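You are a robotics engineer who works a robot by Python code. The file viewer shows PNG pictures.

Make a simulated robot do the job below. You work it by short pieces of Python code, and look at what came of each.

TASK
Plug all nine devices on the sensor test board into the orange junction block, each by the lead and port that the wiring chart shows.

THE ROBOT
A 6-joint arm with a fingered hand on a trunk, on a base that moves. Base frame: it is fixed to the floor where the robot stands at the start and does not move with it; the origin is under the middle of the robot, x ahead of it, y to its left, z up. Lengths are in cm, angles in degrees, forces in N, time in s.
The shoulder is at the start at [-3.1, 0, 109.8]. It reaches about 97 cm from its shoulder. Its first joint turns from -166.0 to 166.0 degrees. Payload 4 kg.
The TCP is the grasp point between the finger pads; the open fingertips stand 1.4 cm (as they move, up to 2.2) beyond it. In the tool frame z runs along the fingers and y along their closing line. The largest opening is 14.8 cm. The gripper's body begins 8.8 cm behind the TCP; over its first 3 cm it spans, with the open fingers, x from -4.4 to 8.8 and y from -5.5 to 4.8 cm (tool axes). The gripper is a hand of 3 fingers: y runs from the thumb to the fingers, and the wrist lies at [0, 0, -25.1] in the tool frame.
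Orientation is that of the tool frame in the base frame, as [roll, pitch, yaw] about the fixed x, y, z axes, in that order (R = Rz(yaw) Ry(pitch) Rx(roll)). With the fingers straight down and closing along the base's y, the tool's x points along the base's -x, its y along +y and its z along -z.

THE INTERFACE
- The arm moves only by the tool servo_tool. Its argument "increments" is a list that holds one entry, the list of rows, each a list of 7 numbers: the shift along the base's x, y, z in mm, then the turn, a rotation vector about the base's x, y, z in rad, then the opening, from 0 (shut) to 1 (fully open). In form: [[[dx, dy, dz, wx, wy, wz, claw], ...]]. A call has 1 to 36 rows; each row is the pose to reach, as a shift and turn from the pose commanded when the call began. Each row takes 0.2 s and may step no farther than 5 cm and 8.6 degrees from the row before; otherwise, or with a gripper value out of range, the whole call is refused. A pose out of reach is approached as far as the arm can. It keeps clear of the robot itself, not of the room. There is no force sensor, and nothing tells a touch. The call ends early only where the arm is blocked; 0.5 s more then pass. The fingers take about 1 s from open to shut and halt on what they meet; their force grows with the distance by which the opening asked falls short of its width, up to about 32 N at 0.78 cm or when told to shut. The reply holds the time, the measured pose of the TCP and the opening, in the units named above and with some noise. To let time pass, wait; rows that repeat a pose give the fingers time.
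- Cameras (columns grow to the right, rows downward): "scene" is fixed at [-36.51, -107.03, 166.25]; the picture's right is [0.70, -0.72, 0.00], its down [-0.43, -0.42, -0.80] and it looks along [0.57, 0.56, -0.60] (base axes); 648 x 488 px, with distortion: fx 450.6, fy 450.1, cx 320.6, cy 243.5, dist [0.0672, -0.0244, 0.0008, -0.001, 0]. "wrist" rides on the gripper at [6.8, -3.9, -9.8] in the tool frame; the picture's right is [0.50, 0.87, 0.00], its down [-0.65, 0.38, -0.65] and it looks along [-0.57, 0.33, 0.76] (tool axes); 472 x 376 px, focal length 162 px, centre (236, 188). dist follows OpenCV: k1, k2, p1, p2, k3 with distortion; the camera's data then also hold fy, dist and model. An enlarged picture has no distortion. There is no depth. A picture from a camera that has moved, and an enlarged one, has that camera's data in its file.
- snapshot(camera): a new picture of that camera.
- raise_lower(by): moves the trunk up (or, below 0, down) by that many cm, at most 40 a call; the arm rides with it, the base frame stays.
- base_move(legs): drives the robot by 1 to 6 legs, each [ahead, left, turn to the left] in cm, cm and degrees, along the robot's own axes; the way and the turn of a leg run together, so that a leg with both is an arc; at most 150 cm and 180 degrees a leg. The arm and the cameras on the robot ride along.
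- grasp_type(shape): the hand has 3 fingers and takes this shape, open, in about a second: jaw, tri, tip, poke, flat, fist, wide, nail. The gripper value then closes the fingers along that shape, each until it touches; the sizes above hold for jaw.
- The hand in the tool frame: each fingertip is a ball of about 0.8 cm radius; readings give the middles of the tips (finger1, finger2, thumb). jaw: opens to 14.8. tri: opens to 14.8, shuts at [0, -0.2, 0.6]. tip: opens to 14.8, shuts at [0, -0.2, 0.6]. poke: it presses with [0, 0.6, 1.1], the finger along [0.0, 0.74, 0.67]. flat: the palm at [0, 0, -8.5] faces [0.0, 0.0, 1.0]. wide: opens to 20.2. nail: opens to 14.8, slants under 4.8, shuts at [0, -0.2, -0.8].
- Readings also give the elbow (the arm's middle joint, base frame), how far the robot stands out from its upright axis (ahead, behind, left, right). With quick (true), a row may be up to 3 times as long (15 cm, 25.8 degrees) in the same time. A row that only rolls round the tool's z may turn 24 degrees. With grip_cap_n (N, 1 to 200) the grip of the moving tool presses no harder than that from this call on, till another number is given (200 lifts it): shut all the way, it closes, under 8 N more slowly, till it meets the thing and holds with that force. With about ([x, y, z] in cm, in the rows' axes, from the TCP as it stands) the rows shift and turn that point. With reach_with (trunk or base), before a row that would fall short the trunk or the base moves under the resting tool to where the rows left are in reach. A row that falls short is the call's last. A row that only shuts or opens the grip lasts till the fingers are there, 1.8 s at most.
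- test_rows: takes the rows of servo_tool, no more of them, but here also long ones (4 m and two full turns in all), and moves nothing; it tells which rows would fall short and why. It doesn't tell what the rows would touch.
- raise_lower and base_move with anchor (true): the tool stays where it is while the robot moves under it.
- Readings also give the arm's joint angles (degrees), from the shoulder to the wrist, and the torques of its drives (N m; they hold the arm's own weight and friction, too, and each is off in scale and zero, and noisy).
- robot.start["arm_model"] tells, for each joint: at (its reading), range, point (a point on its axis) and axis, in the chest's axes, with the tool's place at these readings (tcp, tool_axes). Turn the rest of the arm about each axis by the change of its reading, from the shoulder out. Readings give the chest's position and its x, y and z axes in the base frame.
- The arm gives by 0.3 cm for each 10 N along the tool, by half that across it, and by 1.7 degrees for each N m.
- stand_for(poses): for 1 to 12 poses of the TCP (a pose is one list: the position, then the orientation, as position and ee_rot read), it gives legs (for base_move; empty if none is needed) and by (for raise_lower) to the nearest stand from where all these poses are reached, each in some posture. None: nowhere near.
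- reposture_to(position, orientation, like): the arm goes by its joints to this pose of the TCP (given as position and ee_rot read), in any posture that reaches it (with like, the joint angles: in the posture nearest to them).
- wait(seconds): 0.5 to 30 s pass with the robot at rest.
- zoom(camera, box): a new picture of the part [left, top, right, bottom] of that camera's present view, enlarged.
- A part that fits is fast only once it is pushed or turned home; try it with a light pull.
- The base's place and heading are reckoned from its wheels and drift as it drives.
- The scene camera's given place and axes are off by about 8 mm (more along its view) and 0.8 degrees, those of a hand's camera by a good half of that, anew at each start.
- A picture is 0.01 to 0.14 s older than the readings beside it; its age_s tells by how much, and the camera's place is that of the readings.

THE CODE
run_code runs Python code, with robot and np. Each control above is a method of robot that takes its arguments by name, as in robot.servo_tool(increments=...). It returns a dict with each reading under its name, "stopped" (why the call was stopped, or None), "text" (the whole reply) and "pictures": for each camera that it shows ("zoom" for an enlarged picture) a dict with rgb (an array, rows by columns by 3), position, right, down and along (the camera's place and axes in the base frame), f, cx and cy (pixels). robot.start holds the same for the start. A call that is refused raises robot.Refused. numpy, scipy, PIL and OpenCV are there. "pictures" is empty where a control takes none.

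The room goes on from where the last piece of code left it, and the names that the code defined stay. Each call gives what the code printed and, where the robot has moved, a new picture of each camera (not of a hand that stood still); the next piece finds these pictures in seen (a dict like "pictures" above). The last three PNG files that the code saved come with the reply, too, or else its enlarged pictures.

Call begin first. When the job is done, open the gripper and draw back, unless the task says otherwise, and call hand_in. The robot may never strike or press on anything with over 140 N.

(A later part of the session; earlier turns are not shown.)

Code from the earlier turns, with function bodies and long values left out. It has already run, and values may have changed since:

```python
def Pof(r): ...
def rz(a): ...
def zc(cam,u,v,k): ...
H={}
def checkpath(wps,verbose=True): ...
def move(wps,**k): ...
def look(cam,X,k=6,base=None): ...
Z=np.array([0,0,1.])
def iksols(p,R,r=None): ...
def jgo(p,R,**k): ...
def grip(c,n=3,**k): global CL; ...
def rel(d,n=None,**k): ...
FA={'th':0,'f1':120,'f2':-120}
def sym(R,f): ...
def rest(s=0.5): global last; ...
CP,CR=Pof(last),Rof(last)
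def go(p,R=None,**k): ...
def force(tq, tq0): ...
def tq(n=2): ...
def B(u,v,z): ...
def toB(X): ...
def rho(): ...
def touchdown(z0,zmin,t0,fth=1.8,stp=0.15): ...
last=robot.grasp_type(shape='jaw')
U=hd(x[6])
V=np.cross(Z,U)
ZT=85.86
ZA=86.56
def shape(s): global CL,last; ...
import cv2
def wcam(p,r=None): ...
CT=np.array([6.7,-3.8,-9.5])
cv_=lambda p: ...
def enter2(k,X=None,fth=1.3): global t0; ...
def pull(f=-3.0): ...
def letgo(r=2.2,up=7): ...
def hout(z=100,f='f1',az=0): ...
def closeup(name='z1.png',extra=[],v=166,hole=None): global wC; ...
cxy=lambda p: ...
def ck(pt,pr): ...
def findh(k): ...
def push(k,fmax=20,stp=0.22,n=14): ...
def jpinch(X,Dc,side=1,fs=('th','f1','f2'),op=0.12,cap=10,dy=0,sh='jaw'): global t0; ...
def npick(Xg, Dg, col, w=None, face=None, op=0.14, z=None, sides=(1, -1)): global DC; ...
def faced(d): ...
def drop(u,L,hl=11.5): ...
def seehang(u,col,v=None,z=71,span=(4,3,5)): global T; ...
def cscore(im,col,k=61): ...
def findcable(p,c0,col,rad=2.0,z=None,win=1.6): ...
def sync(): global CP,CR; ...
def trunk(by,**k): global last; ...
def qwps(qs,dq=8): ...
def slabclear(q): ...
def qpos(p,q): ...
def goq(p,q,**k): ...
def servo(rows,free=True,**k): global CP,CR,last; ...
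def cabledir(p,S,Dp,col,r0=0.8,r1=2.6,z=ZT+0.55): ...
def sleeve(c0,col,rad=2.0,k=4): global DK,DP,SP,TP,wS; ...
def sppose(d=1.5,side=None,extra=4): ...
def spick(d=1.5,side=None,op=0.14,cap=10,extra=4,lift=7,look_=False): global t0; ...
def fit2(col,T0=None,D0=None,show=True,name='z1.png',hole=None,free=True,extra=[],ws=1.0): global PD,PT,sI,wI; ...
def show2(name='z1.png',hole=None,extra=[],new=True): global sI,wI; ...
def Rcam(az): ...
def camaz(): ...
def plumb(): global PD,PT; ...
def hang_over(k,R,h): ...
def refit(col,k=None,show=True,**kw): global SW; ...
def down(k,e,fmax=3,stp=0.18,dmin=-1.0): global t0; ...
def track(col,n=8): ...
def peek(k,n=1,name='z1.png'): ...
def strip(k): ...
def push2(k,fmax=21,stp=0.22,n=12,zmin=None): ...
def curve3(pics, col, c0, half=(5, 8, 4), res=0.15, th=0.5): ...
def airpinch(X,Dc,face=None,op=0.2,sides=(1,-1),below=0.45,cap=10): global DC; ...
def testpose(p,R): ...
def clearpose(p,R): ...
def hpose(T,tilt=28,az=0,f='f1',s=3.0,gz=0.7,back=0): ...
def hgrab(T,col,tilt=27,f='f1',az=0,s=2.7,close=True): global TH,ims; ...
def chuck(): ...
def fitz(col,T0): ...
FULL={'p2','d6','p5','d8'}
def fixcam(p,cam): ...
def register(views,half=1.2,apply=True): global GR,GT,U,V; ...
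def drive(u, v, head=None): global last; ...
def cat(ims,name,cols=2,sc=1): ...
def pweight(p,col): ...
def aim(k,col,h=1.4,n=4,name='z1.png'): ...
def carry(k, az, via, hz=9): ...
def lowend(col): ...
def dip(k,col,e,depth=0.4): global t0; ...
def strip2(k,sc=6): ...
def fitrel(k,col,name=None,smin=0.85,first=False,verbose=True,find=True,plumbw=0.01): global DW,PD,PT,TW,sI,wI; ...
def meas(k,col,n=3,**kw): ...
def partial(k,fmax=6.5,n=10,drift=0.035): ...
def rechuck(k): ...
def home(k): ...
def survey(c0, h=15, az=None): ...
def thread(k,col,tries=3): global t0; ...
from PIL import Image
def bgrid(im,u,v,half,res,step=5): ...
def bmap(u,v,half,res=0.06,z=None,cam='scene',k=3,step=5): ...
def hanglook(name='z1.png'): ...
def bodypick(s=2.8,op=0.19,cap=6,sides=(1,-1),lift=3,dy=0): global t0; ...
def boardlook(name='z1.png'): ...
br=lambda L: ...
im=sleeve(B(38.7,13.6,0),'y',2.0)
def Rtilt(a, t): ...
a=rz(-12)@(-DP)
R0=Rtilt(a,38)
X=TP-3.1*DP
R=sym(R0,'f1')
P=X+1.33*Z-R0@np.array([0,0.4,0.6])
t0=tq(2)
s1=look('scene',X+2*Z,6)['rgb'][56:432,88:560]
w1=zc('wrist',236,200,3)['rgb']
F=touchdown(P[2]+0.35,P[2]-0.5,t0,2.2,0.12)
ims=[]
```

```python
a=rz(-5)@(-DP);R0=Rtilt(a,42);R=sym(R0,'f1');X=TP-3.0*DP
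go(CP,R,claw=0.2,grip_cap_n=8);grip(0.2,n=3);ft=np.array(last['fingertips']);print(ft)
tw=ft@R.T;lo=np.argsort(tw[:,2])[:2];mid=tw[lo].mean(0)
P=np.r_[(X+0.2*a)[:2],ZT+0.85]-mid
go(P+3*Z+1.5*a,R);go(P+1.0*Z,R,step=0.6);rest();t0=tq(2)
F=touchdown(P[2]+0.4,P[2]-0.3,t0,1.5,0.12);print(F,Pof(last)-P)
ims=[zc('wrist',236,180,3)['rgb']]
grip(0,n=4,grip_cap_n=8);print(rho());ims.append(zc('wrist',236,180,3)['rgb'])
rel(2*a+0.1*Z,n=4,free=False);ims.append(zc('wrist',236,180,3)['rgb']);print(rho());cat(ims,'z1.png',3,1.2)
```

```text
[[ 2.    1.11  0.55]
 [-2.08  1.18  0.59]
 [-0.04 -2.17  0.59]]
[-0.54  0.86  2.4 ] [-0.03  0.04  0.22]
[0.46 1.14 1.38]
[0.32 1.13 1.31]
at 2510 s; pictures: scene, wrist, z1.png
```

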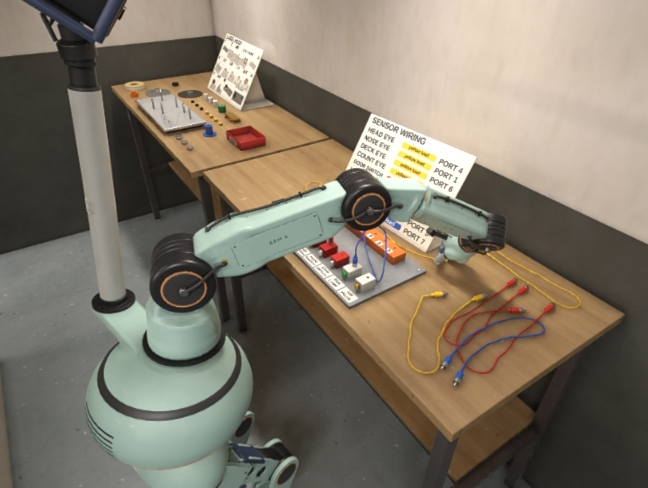

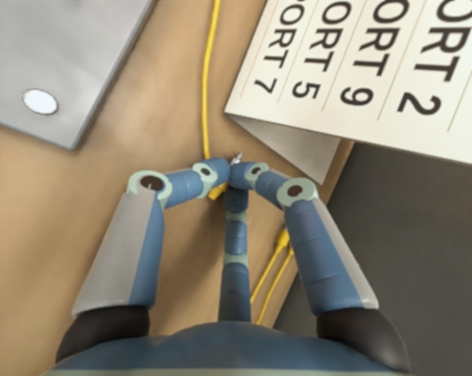

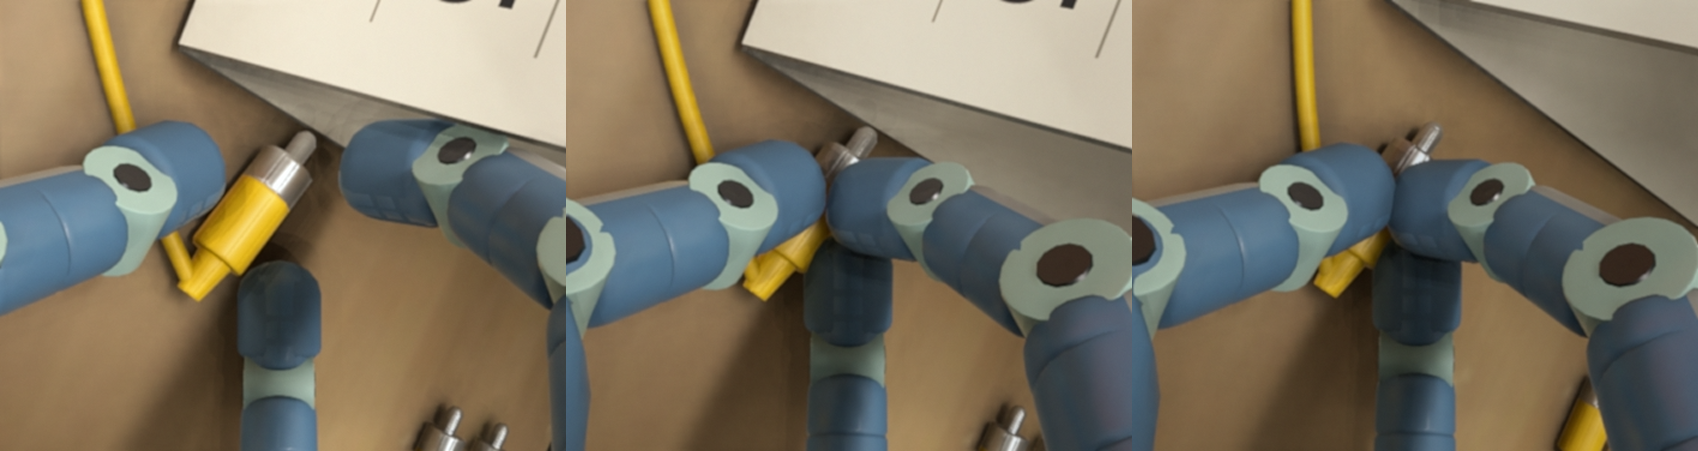

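```python
X0=X+2*a;off=CP-X0;Rs=CR.copy();X1=B(46.8,10,ZA);Xm=B(45,11.5,ZA)
wps=[(Xm+off,Rs)]
for s in np.linspace(0,1,7)[1:]:
    Q=rz(-92*s);wps.append((Xm+(X1-Xm)*s+Q@off,Q@Rs))
move(wps,step=0.7,astep=4,free=False);print(rho(),force(tq(1),tq(1)))
w1=zc('wrist',236,180,2)['rgb']
grip(0.22,n=3);a=rz(-92)@a;rel(3*Z+1.0*a,n=4,free=False);rel(8*Z+2*a,n=4)
cat([w1,look('scene',B(44,6,ZT),4)['rgb'][56:432,88:560]],'z1.png',2,1.3)
```

```text
BAD err 0.02 min [  17.   38.    0.   49.   51.    6. -176.] max [ 34.  61.   0.  97. 252.  71. -49.] end [  17.   39.    0.   96.  252.   11. -176.]
Traceback (most recent call last):
  File "code245", line 5, in <module>
    move(wps,step=0.7,astep=4,free=False);print(rho(),force(tq(1),tq(1)))
    ~~~~^^^^^^^^^^^^^^^^^^^^^^^^^^^^^^^^^
  File "code10", line 21, in move
    assert checkpath(wps,False),'path check failed'
           ~~~~~~~~~^^^^^^^^^^^
AssertionError: path check failed
at 2510 s; pictures: none, as the robot has not moved
```

```python
X1=B(46.5,10.3,ZA)
wps=[(Xm+off,Rs)]
for s in np.linspace(0,1,5)[1:]:
    Q=rz(-45*s);wps.append((Xm+(X1-Xm)*s+Q@off,Q@Rs))
checkpath(wps)
move(wps,step=0.7,astep=4,free=False);print(rho())
w1=zc('wrist',236,180,2)['rgb']
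grip(0.22,n=3);a=rz(-45)@a;rel(3*Z+1.0*a,n=4,free=False);rel(8*Z+2*a,n=4)
survey(B(48,6,0),14)
im=sleeve(B(46.3,10.7,0),'y',2.5);print(toB(SP),toB(TP))
cat([w1,im,look('scene',B(40,6,ZT),4)['rgb'][56:432,88:560]],'z1.png',3,1.3)
```

```text
ok err 0.01 min [ 31.  42.   0.  49.  51.  30. -51.] max [ 34.  61.   0.  89.  81.  71. -49.] end [ 31.  42.   0.  89.  81.  30. -50.]
[0.27 1.03 1.27]
plug tip [ 63.77 -62.55  86.56] dir 31 fit 0.95 cable dir 100 score 0.75 bend 111
[46.1   9.37 86.56] [42.82 12.74 86.56]
at 2523 s; pictures: scene, wrist, z1.png
```

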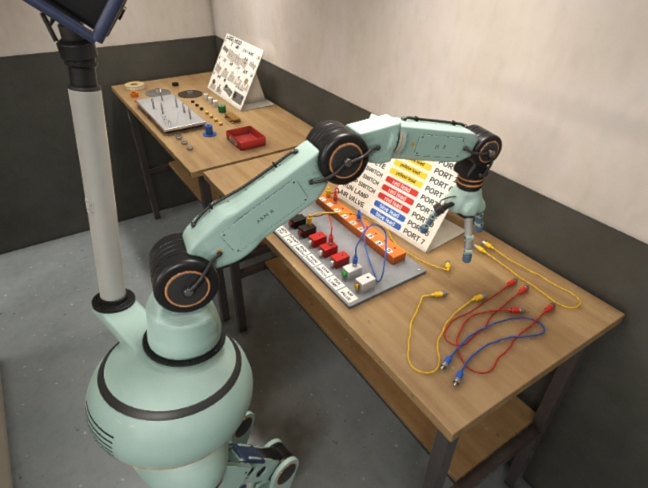

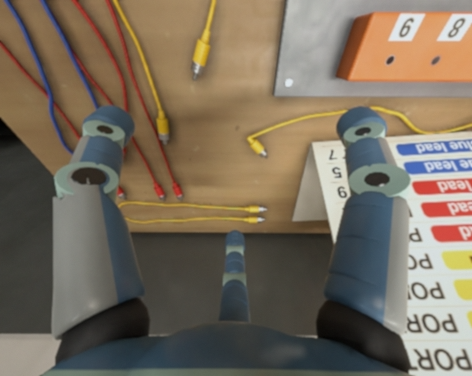

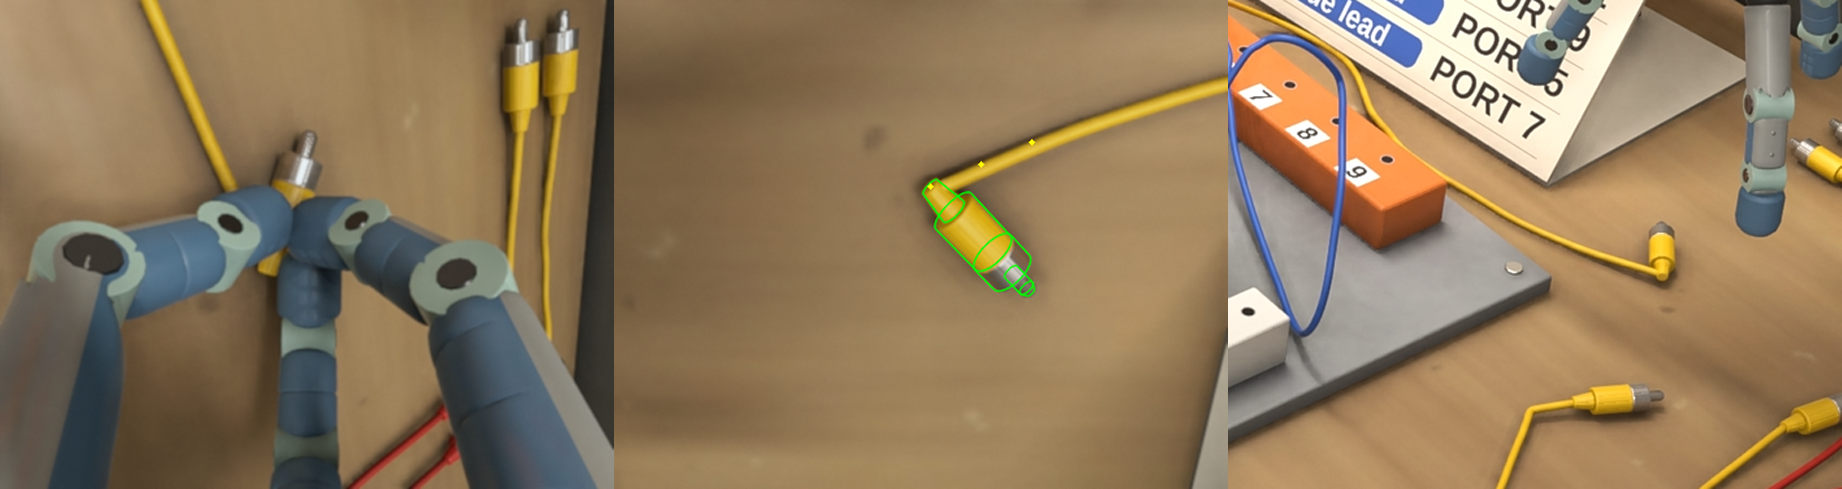

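```python
bodypick(s=2.7,lift=0.8,dy=-95)
def replace_plug(Snew,dyaw,s=2.7):
    # body-held plug: put its sleeve end at Snew with the plug turned by dyaw
    X0=TP-s*DP;off=CP-X0;Rs=CR.copy();D1=rz(dyaw)@DP;S0=X0-(4.7-s)*DP;Snew=np.r_[Snew[:2],S0[2]];wps=[]
    for u in np.linspace(0,1,7)[1:]:
        Q=rz(dyaw*u);wps.append((S0+(Snew-S0)*u+(4.7-s)*Q@DP+Q@off,Q@Rs))
    move(wps,step=1.0,astep=6,free=False);go(np.r_[CP[:2],ZT+0.35],step=0.5,free=False);grip(0.21,n=3);rel([0,0,3],n=3,free=False);rel([0,0,7],n=3)
    return Snew+2.3*D1
c0=replace_plug(B(47.2,9.6,0),-100)
grip(0.5,n=4);rest();im=sleeve(c0,'y',2.5);print(toB(SP),toB(TP))
cat([im,look('scene',B(40,6,ZT),4)['rgb'][56:432,88:560]],'z1.png',3,1.3)
```

```text
bodypick f1 z 86.03 F 2.6 [1.74 1.52 1.69] [1.8  1.38 1.5 ]
plug tip [ 61.65 -70.21  86.56] dir -64 fit 0.97 cable dir 88 score 0.69 bend 28
[47.1   9.46 86.56] [50.76 12.41 86.56]
at 2544 s; pictures: scene, wrist, z1.png
```

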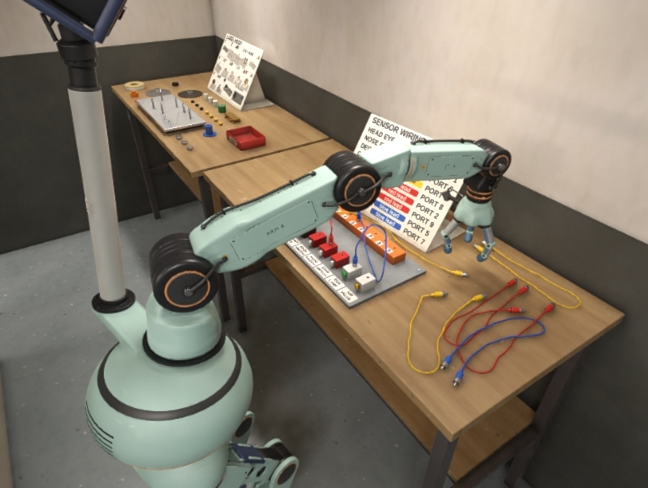

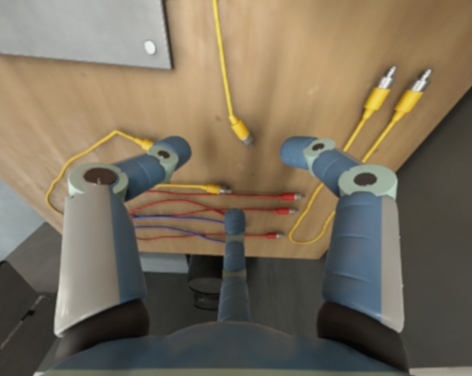

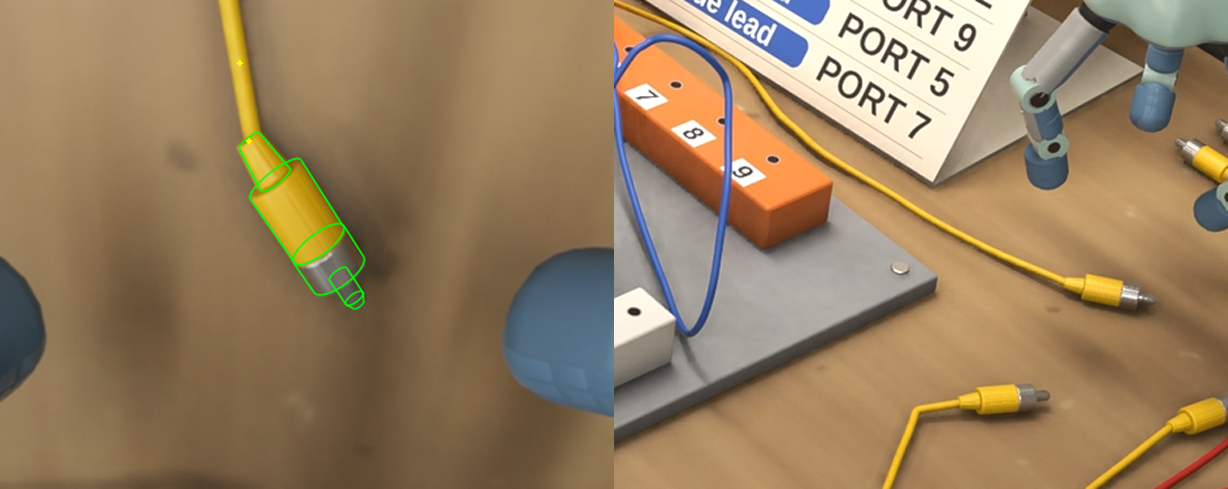

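```python
P,R,ff=sppose(1.5,1);print(iksols(P,R),iksols(P+7*Z,R))
spick(1.5,1,lift=7);hanglook()
```

```text
[ 21.23  56.04   0.    50.94   3.56  64.73 163.62] [ 21.57  51.39   0.    48.47   3.44  71.86 163.73]
spick th z 85.91 F 3.5 [0.99 1.15 0.97] [0.99 0.93 0.78] 0.0 [21.5, 51.4, 0.0, 48.9, 3.3, 71.3, 163.6]
at 2564 s; pictures: scene, wrist, z1.png
```

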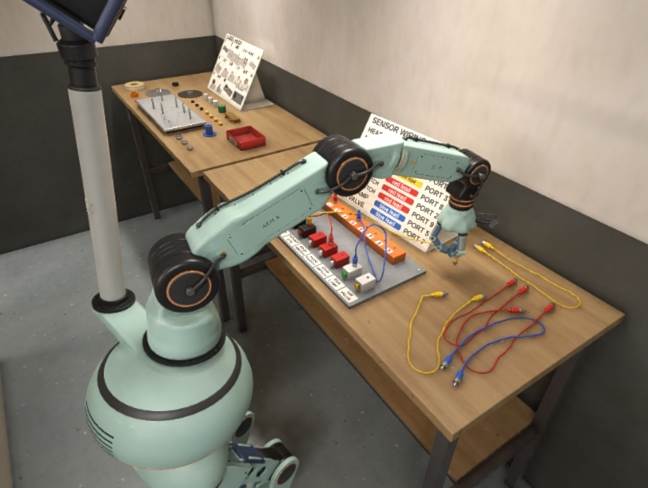

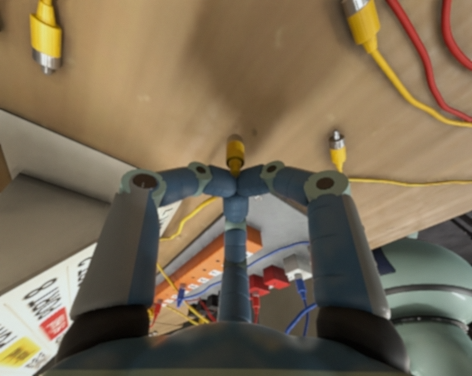

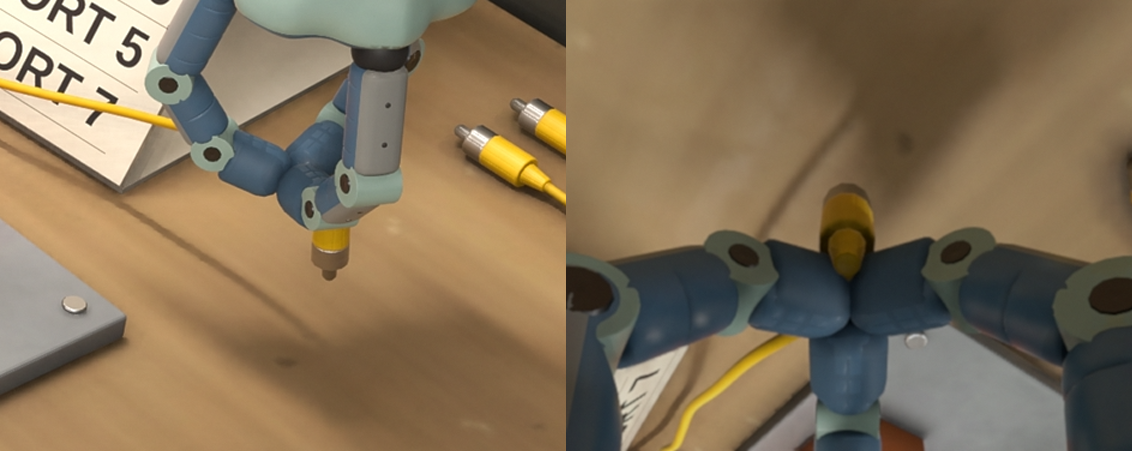

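```python
k='p3'
carry(k,107,[B(43,5,100),B(30,4,102),B(17,4,103)],hz=7)
boardlook()
```

```text
over p3 turned 173 [-11.4, 42.7, 0.0, 59.5, -2.1, 69.1, 24.7] [0.89 0.89 0.78]
at 2579 s; pictures: scene, wrist, z1.png
```

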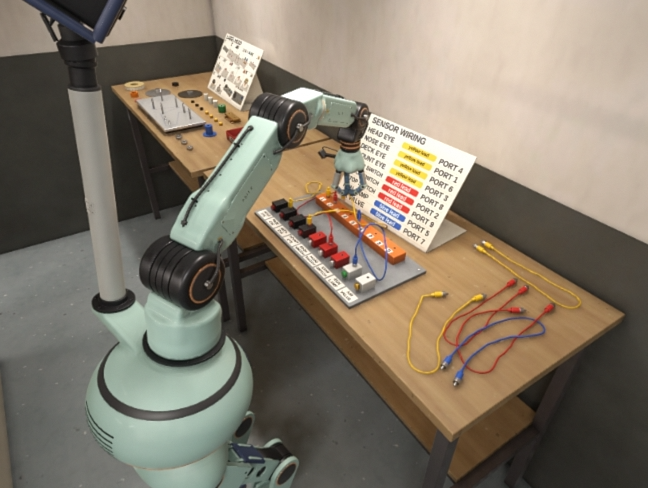

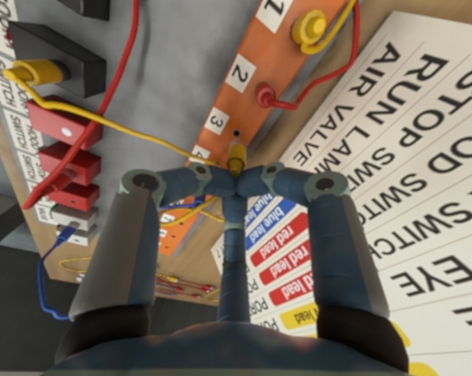

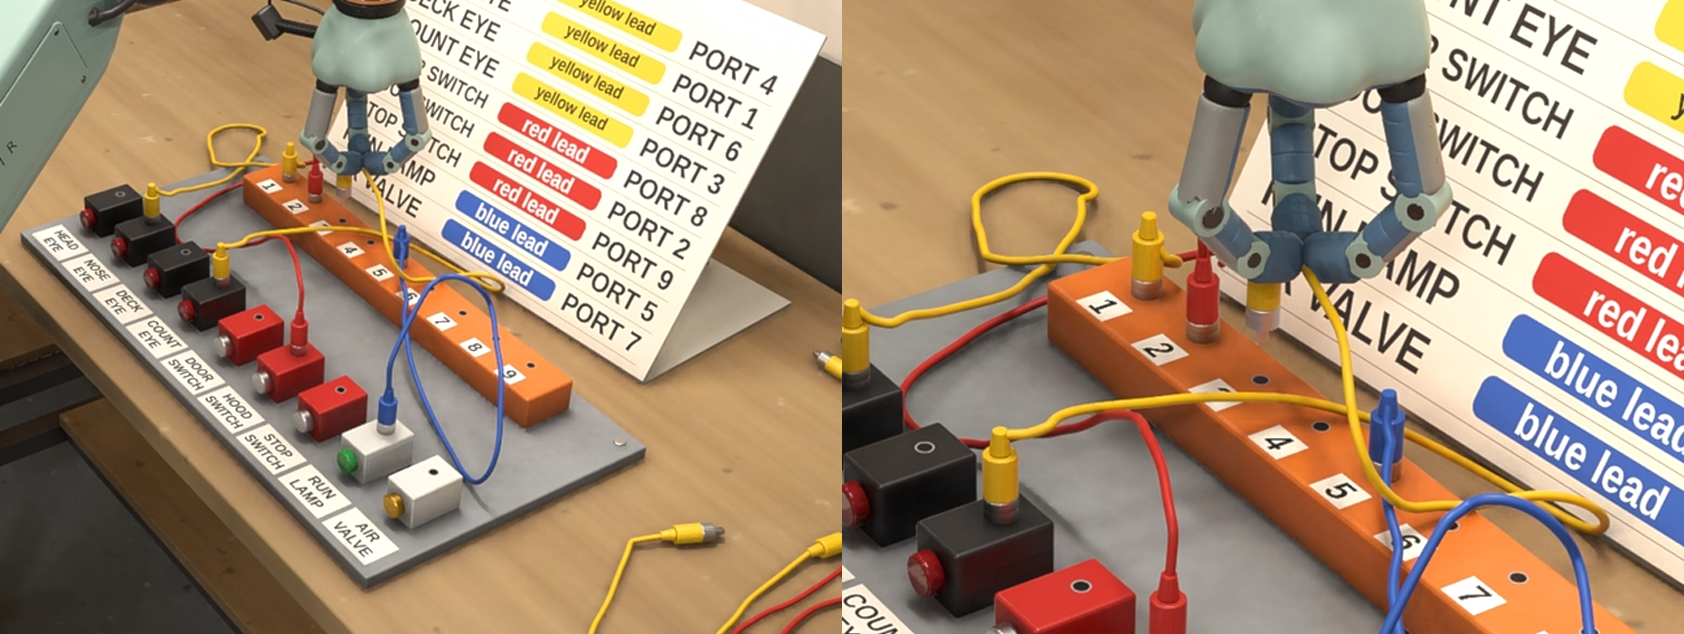

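```python
move([(B(9,2,106),Rcam(115)),(B(7,6,110),Rcam(150)),(B(8,7,103),Rcam(160)),(B(9,5.5,98.5),Rcam(150))],step=1.3,astep=6)
s1=look('scene',H['p5']+3*Z,6)['rgb']
R=Rcam(107);move([(hang_over(k,R,2.8)+2*V,Rcam(125)),(hang_over(k,R,2.4),R)],step=0.8,astep=5);go(hang_over(k,R,1.8),R,step=0.3);plumb()
cat([s1,look('scene',H['p5']+3*Z,6)['rgb']],'z1.png',2,1.3);print(rho())
```

```text
BAD err 2.71 min [-12.  42.   0.  12.  -2.  73. -30.] max [-10.  63.   0.  56.  -2. 102.  23.] end [-10.  54.   0.  32.  -2.  84. -20.]
Traceback (most recent call last):
  File "code250", line 1, in <module>
    move([(B(9,2,106),Rcam(115)),(B(7,6,110),Rcam(150)),(B(8,7,103),Rcam(160)),(B(9,5.5,98.5),Rcam(150))],step=1.3,astep=6)
    ~~~~^^^^^^^^^^^^^^^^^^^^^^^^^^^^^^^^^^^^^^^^^^^^^^^^^^^^^^^^^^^^^^^^^^^^^^^^^^^^^^^^^^^^^^^^^^^^^^^^^^^^^^^^^^^^^^^^^^^
  File "code10", line 21, in move
    assert checkpath(wps,False),'path check failed'
           ~~~~~~~~~^^^^^^^^^^^
AssertionError: path check failed
at 2579 s; pictures: none, as the robot has not moved
```

```python
move([(B(11,2,104),Rcam(115)),(B(13,5.5,105),Rcam(150)),(B(13,7,101),Rcam(165)),(B(12,6,98.5),Rcam(155))],step=1.3,astep=6)
s1=look('scene',H['p5']+3*Z,6)['rgb']
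R=Rcam(107);move([(hang_over(k,R,2.8)+2.5*V,Rcam(130)),(hang_over(k,R,2.4),R)],step=0.8,astep=5);go(hang_over(k,R,1.8),R,step=0.3);plumb()
cat([s1,look('scene',H['p5']+3*Z,6)['rgb']],'z1.png',2,1.3);print(rho())
```

```text
[0.89 0.89 0.78]
at 2591 s; pictures: scene, wrist, z1.png
```

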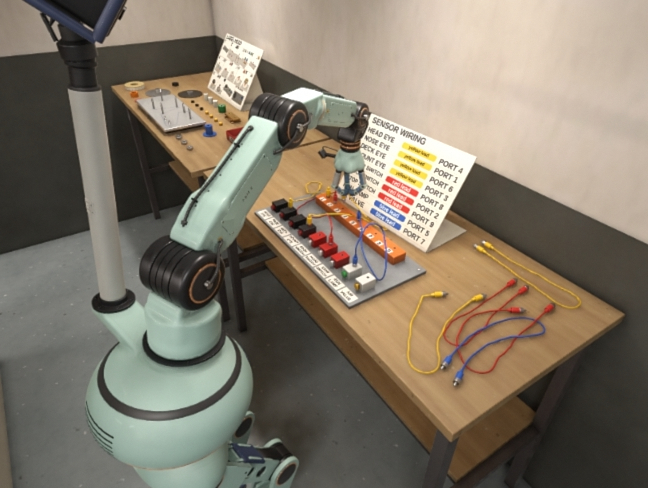

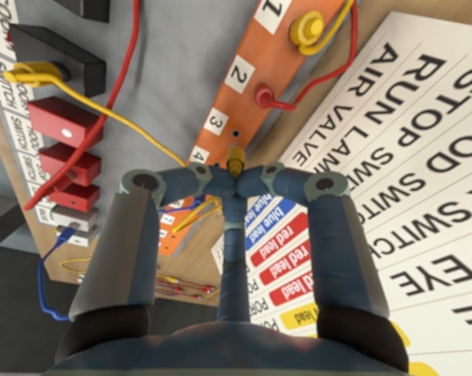

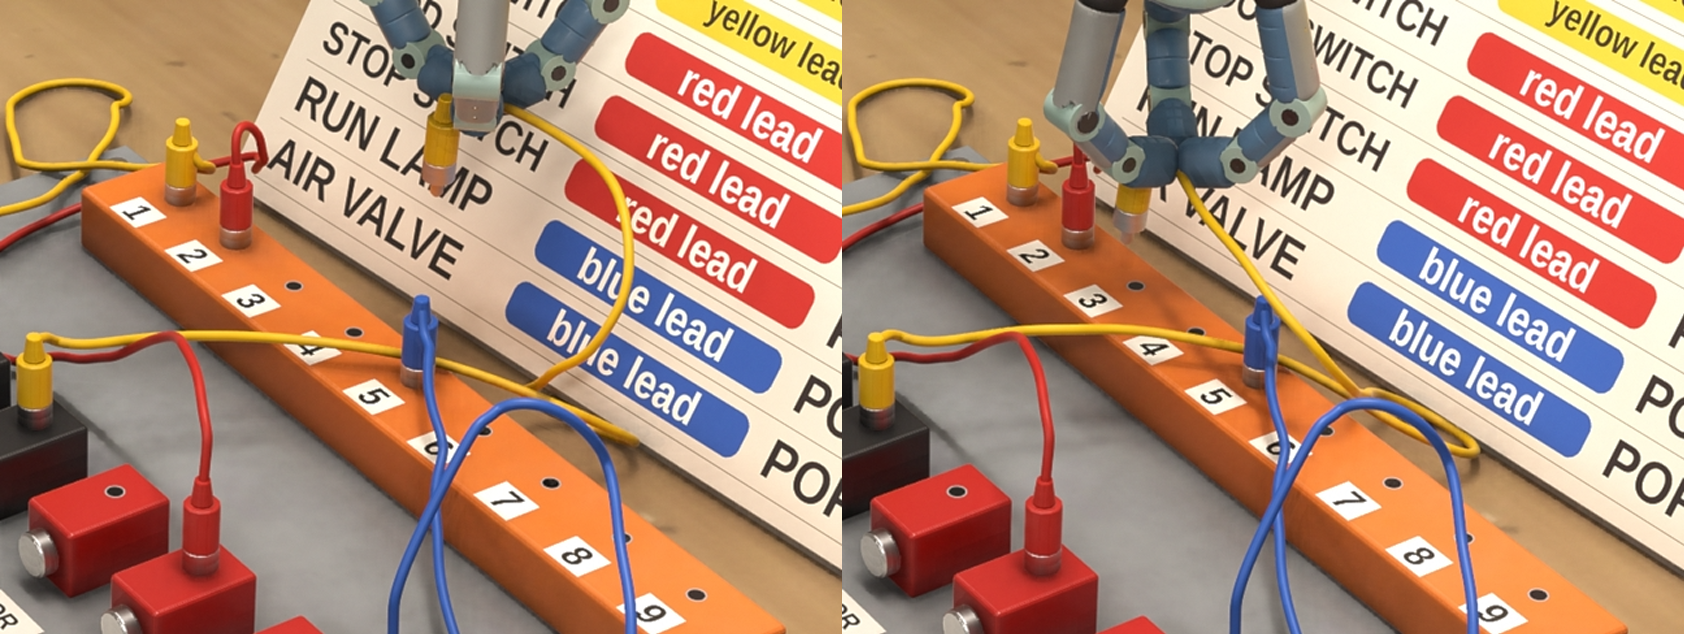

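```python
ok=thread(k,'y',3)
```

```text
tip-hole U -0.05 V -0.07 z 1.92 sd 0.01 lean [-1.7 -1.2]
  tip-hole U 0.02 V 0.03 z 1.49 sd 0.02 lean [-0.9 -0.6]
  tip-hole U 0.07 V -0.03 z 0.55 sd 0.00 lean [-1.5 -0.6]
  tip-hole U -0.13 V 0.08 z -0.12 sd 0.00 lean [-4.5 -1.7]
try 0 IN [0.   0.06] F 1.0
at 2625 s; pictures: scene, wrist, z1.png
```

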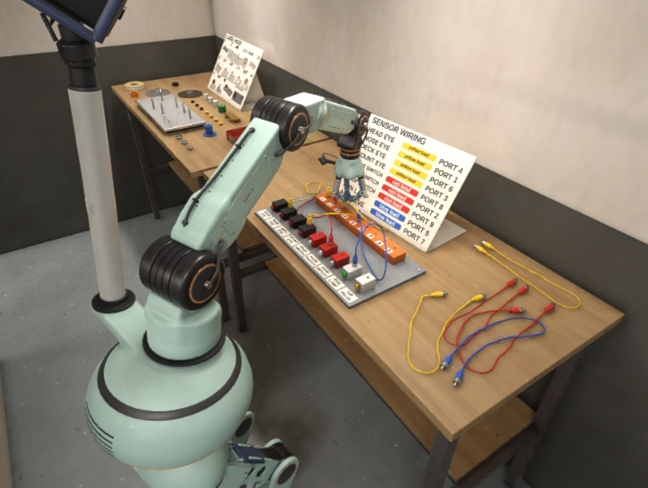

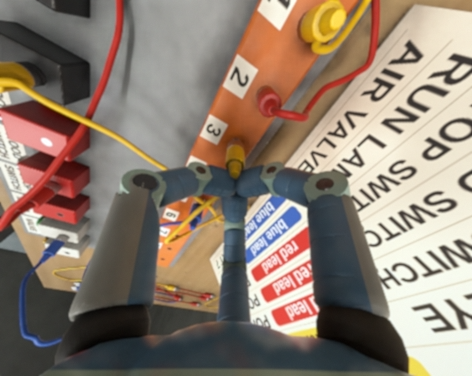

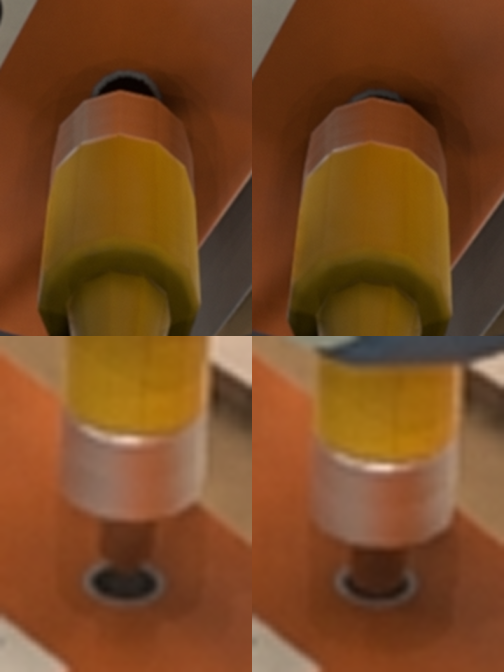

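```python
ims,F=partial(k)
cat(br(ims)+[cv2.resize(zc('wrist',236,170,5)['rgb'][:,120:352],(224,350))],'z1.png',8)
```

```text
partial 3.67/2.1 3.56/2.1 3.52/2.9 3.32/4.3 3.23/6.0 3.05/7.4 [0.76 0.97 0.72]
at 2632 s; pictures: scene, wrist, z1.png
```

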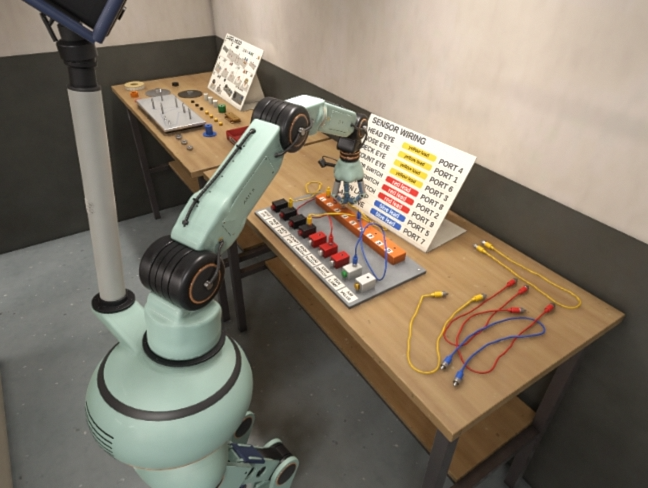

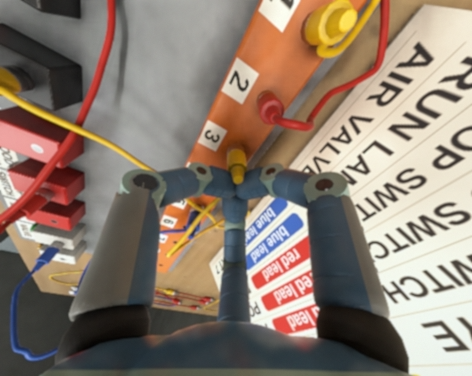

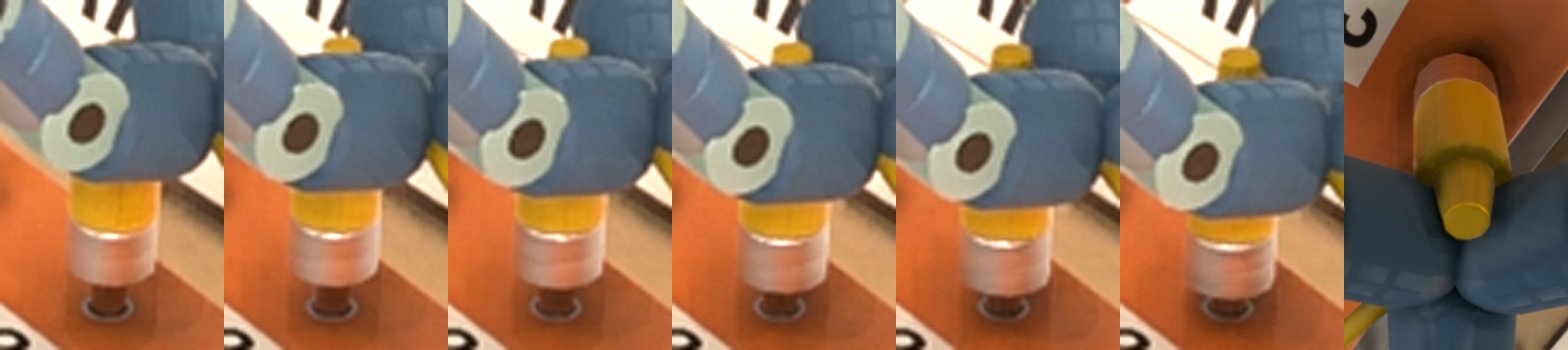

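```python
i1,F=partial(k,fmax=8.3,n=2)
ims=rechuck(k);cat(br(i1)+[cv2.resize(ims[0],(224,350)),ims[1]],'z1.png',5,1.4)
```

```text
partial 2.77/9.0 [0.86 0.88 0.72]
at 2636 s; pictures: scene, wrist, z1.png
```

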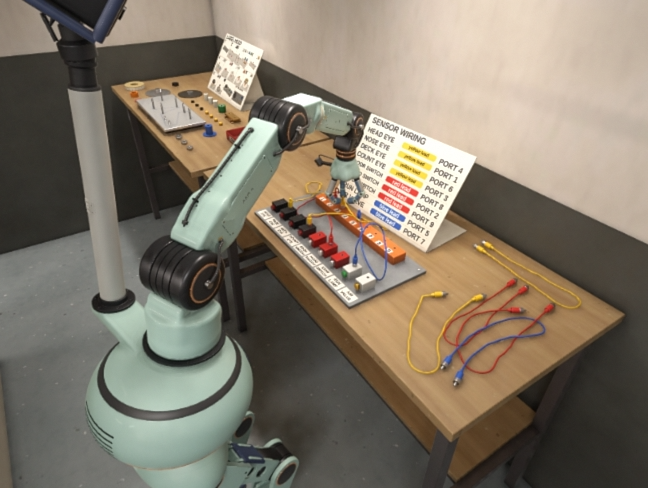

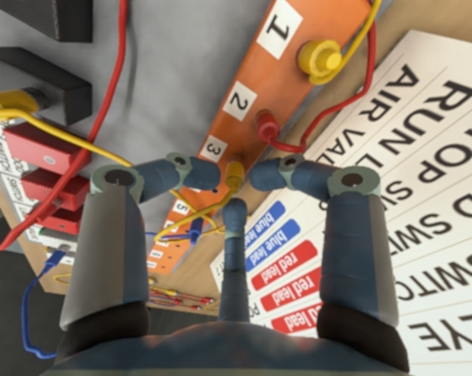

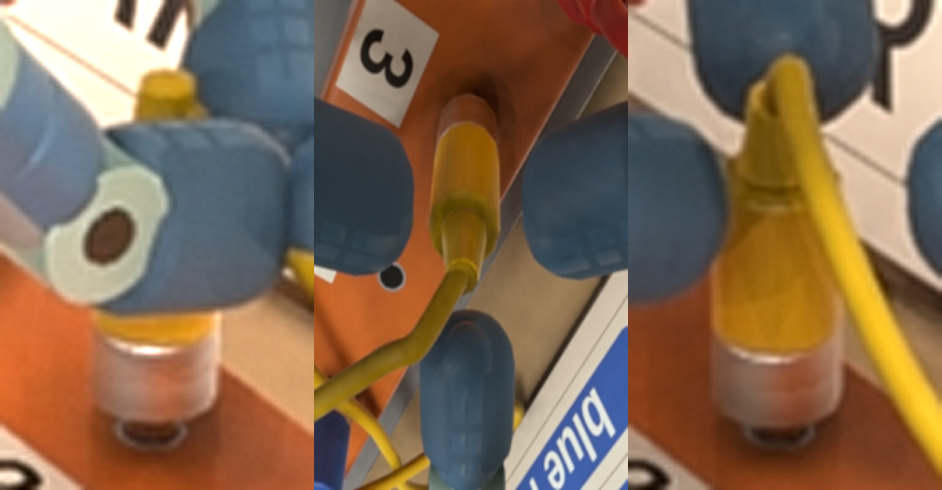

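```python
def finish(k,r=3.0):
    ims,z,F=home(k);cat(br(ims)+[cv2.resize(zc('wrist',236,185,5)['rgb'][:,120:352],(224,350))],'z1.png',8)
    if F[2]>18 and z<2.95 and pull():
        letgo(r,8);FULL.add(k);print('DONE',k,force(tq(2),t0));return True
    return False
if finish(k):
    go(CP+4*Z-5*V,step=2);Image.fromarray(look('scene',B(18,-4,91),4)['rgb']).resize((1100,828)).save('z2.png')
```

```text
chuck [1.28 1.04 1.22]
push2 3.18/3.9 3.16/8.6 3.02/12.0 2.64/9.7 2.62/13.1 2.62/16.1 2.59/19.4 2.57/22.8 [-2.38 -1.39 22.8 ] [1.28 1.16 1.19]
pull 92.59/14.6 92.62/8.4 92.66/3.2 92.69/0.3 92.81/-2.2 92.85/-4.7 FAST
DONE p3 [ 0.2  -0.34  1.11]
at 2659 s; pictures: scene, wrist, z1.png, z2.png
```

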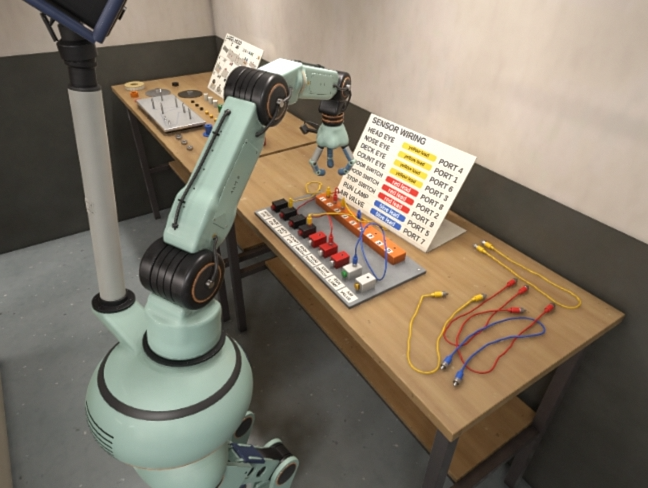

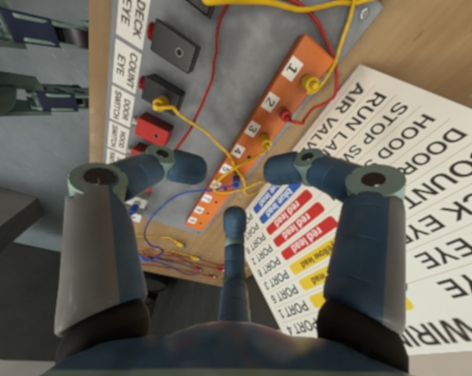

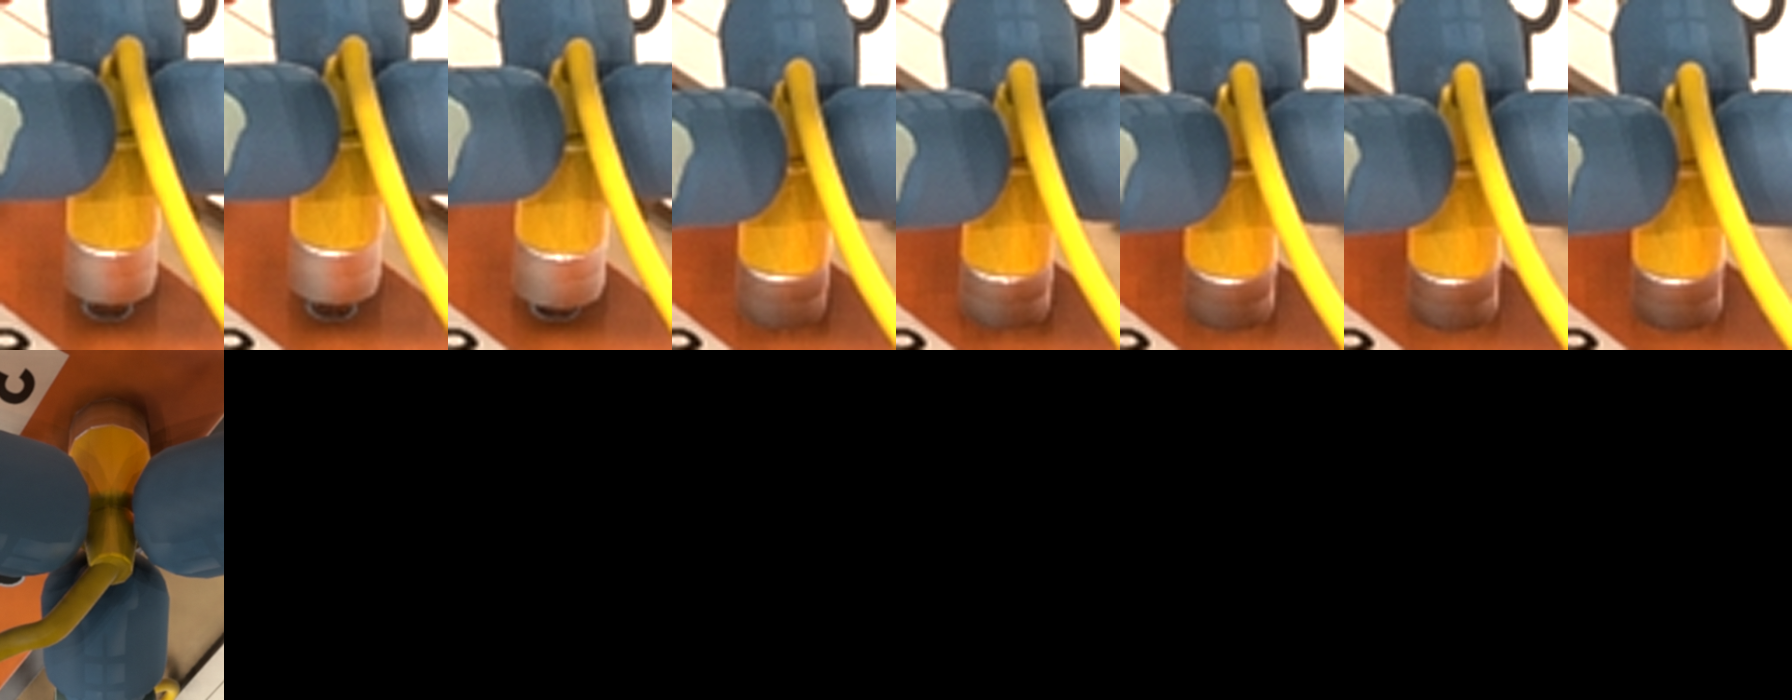

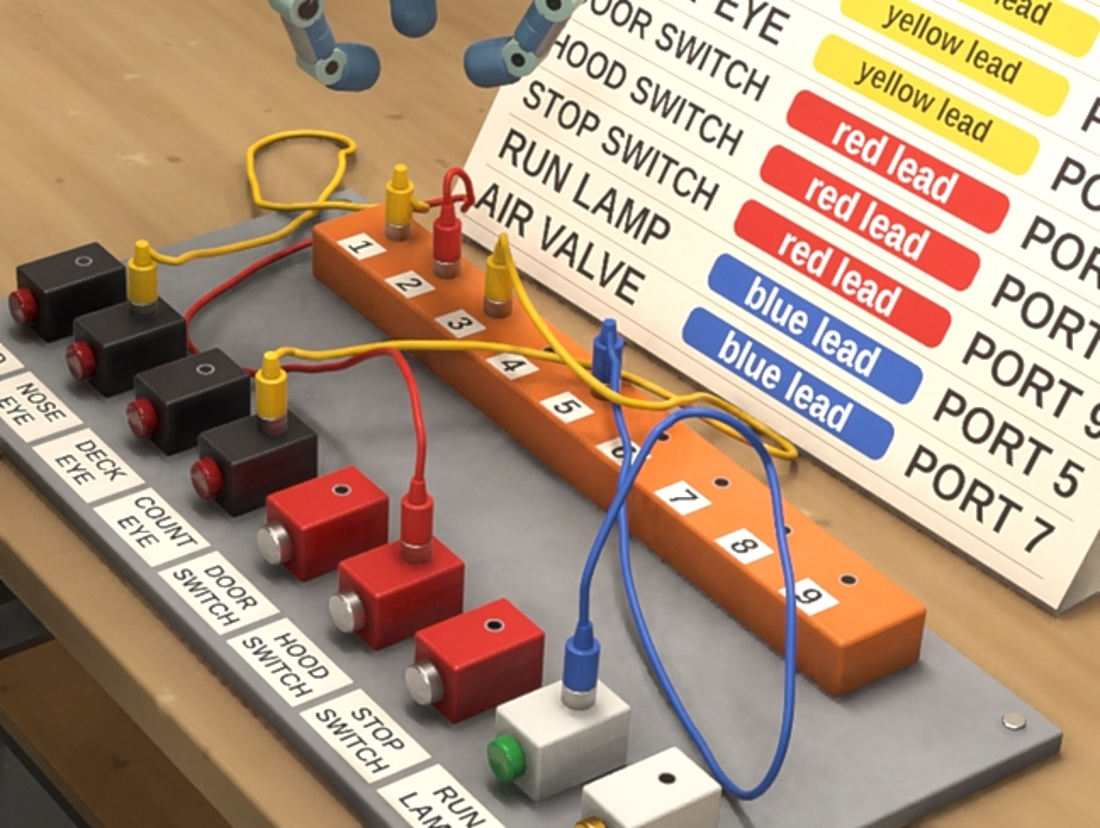

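```python
shape('jaw');jgo(B(17,1,107),Rcam(167),claw=1.0);rest()
w=wcam(look('wrist',B(17,0,92),2.2));s=look('scene',B(17,0,92),6)
C3=curve3([w,s],'y',B(17,0,93),half=(8,10,4.5),res=0.15);print(np.array([toB(x) for x in C3]).round(1).tolist())
cat([cv2.resize(w['rgb'],None,fx=1.9,fy=1.9),cv2.resize(s['rgb'],None,fx=1.4,fy=1.4)],'z1.png')
```

```text
[[9.3, -0.6, 93.3], [9.5, -0.7, 94.3], [9.3, -0.2, 91.9], [9.0, 0.3, 91.2], [9.4, -0.0, 92.8], [9.7, -0.1, 88.6], [10.1, -1.1, 94.8], [10.2, -0.7, 93.3], [10.3, -0.7, 92.3], [10.4, -0.4, 89.1], [10.8, -1.2, 93.9], [10.8, -1.5, 95.3], [11.0, -1.1, 93.0], [11.2, -0.8, 89.6], [11.4, -1.6, 94.4], [11.3, -7.9, 92.4], [11.6, -7.0, 92.2], [11.7, -1.9, 95.3], [11.8, -1.5, 93.5], [12.0, -1.2, 90.1], [11.9, -1.3, 92.7], [11.9, -6.2, 92.1], [12.3, -1.9, 94.3], [12.3, -5.2, 91.9], [12.6, -1.7, 93.3], [12.8, -2.3, 95.0], [12.8, -1.6, 90.6], [12.7, -4.2, 91.8], [13.1, -3.3, 91.6], [13.2, -2.2, 93.9], [13.6, -2.2, 91.3], [13.5, -4.1, 95.1], [13.7, -2.6, 94.6], [13.7, -4.1, 96.1], [13.8, -3.4, 94.8], [13.9, -4.2, 97.0], [13.8, -2.7, 91.7], [14.2, -2.4, 93.6], [14.1, -3.3, 95.5], [14.2, -3.7, 96.6], [14.4, -2.2, 91.6], [14.6, -2.9, 94.4], [14.6, -1.3, 91.3], [14.7, -1.9, 92.6], [15.1, -2.8, 93.8], [14.9, -1.3, 91.7], [15.2, -2.7, 92.2], [15.3, -3.2, 94.8], [15.3, -0.4, 90.8], [15.5, 0.2, 89.8], [15.8, -3.1, 94.2], [15.9, -2.9, 93.0], [15.7, 0.8, 89.2], [16.2, -2.8, 92.6], [16.7, -3.2, 93.8], [17.0, -3.0, 93.1], [17.2, 2.2, 89.8], [17.3, 2.6, 88.7], [17.4, -3.3, 94.0], [17.9, -3.1, 93.4], [18.0, 2.8, 89.4], [18.0, 5.0, 88.7], [18.5, 4.2, 89.3], [18.7, -3.0, 93.5], [18.9, -2.7, 92.8], [18.7, 3.3, 89.6], [19.3, 3.1, 90.1], [19.5, -2.7, 92.9], [19.8, -2.4, 92.4], [19.8, 4.0, 88.6], [19.7, 2.0, 90.5], [20.1, 1.1, 91.2], [20.3, 3.8, 90.1], [20.4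, -1.7, 92.2], [20.4, -1.4, 93.2], [20.5, 0.3, 91.7], [20.4, 4.2, 88.7], [20.5, -0.6, 92.4], [20.6, -0.6, 91.7], [21.0, 4.4, 89.7], [21.2, 4.9, 89.0], [21.5, 5.3, 89.0], [21.7, 5.8, 88.6]]
at 2663 s; pictures: scene, wrist, z1.png
```

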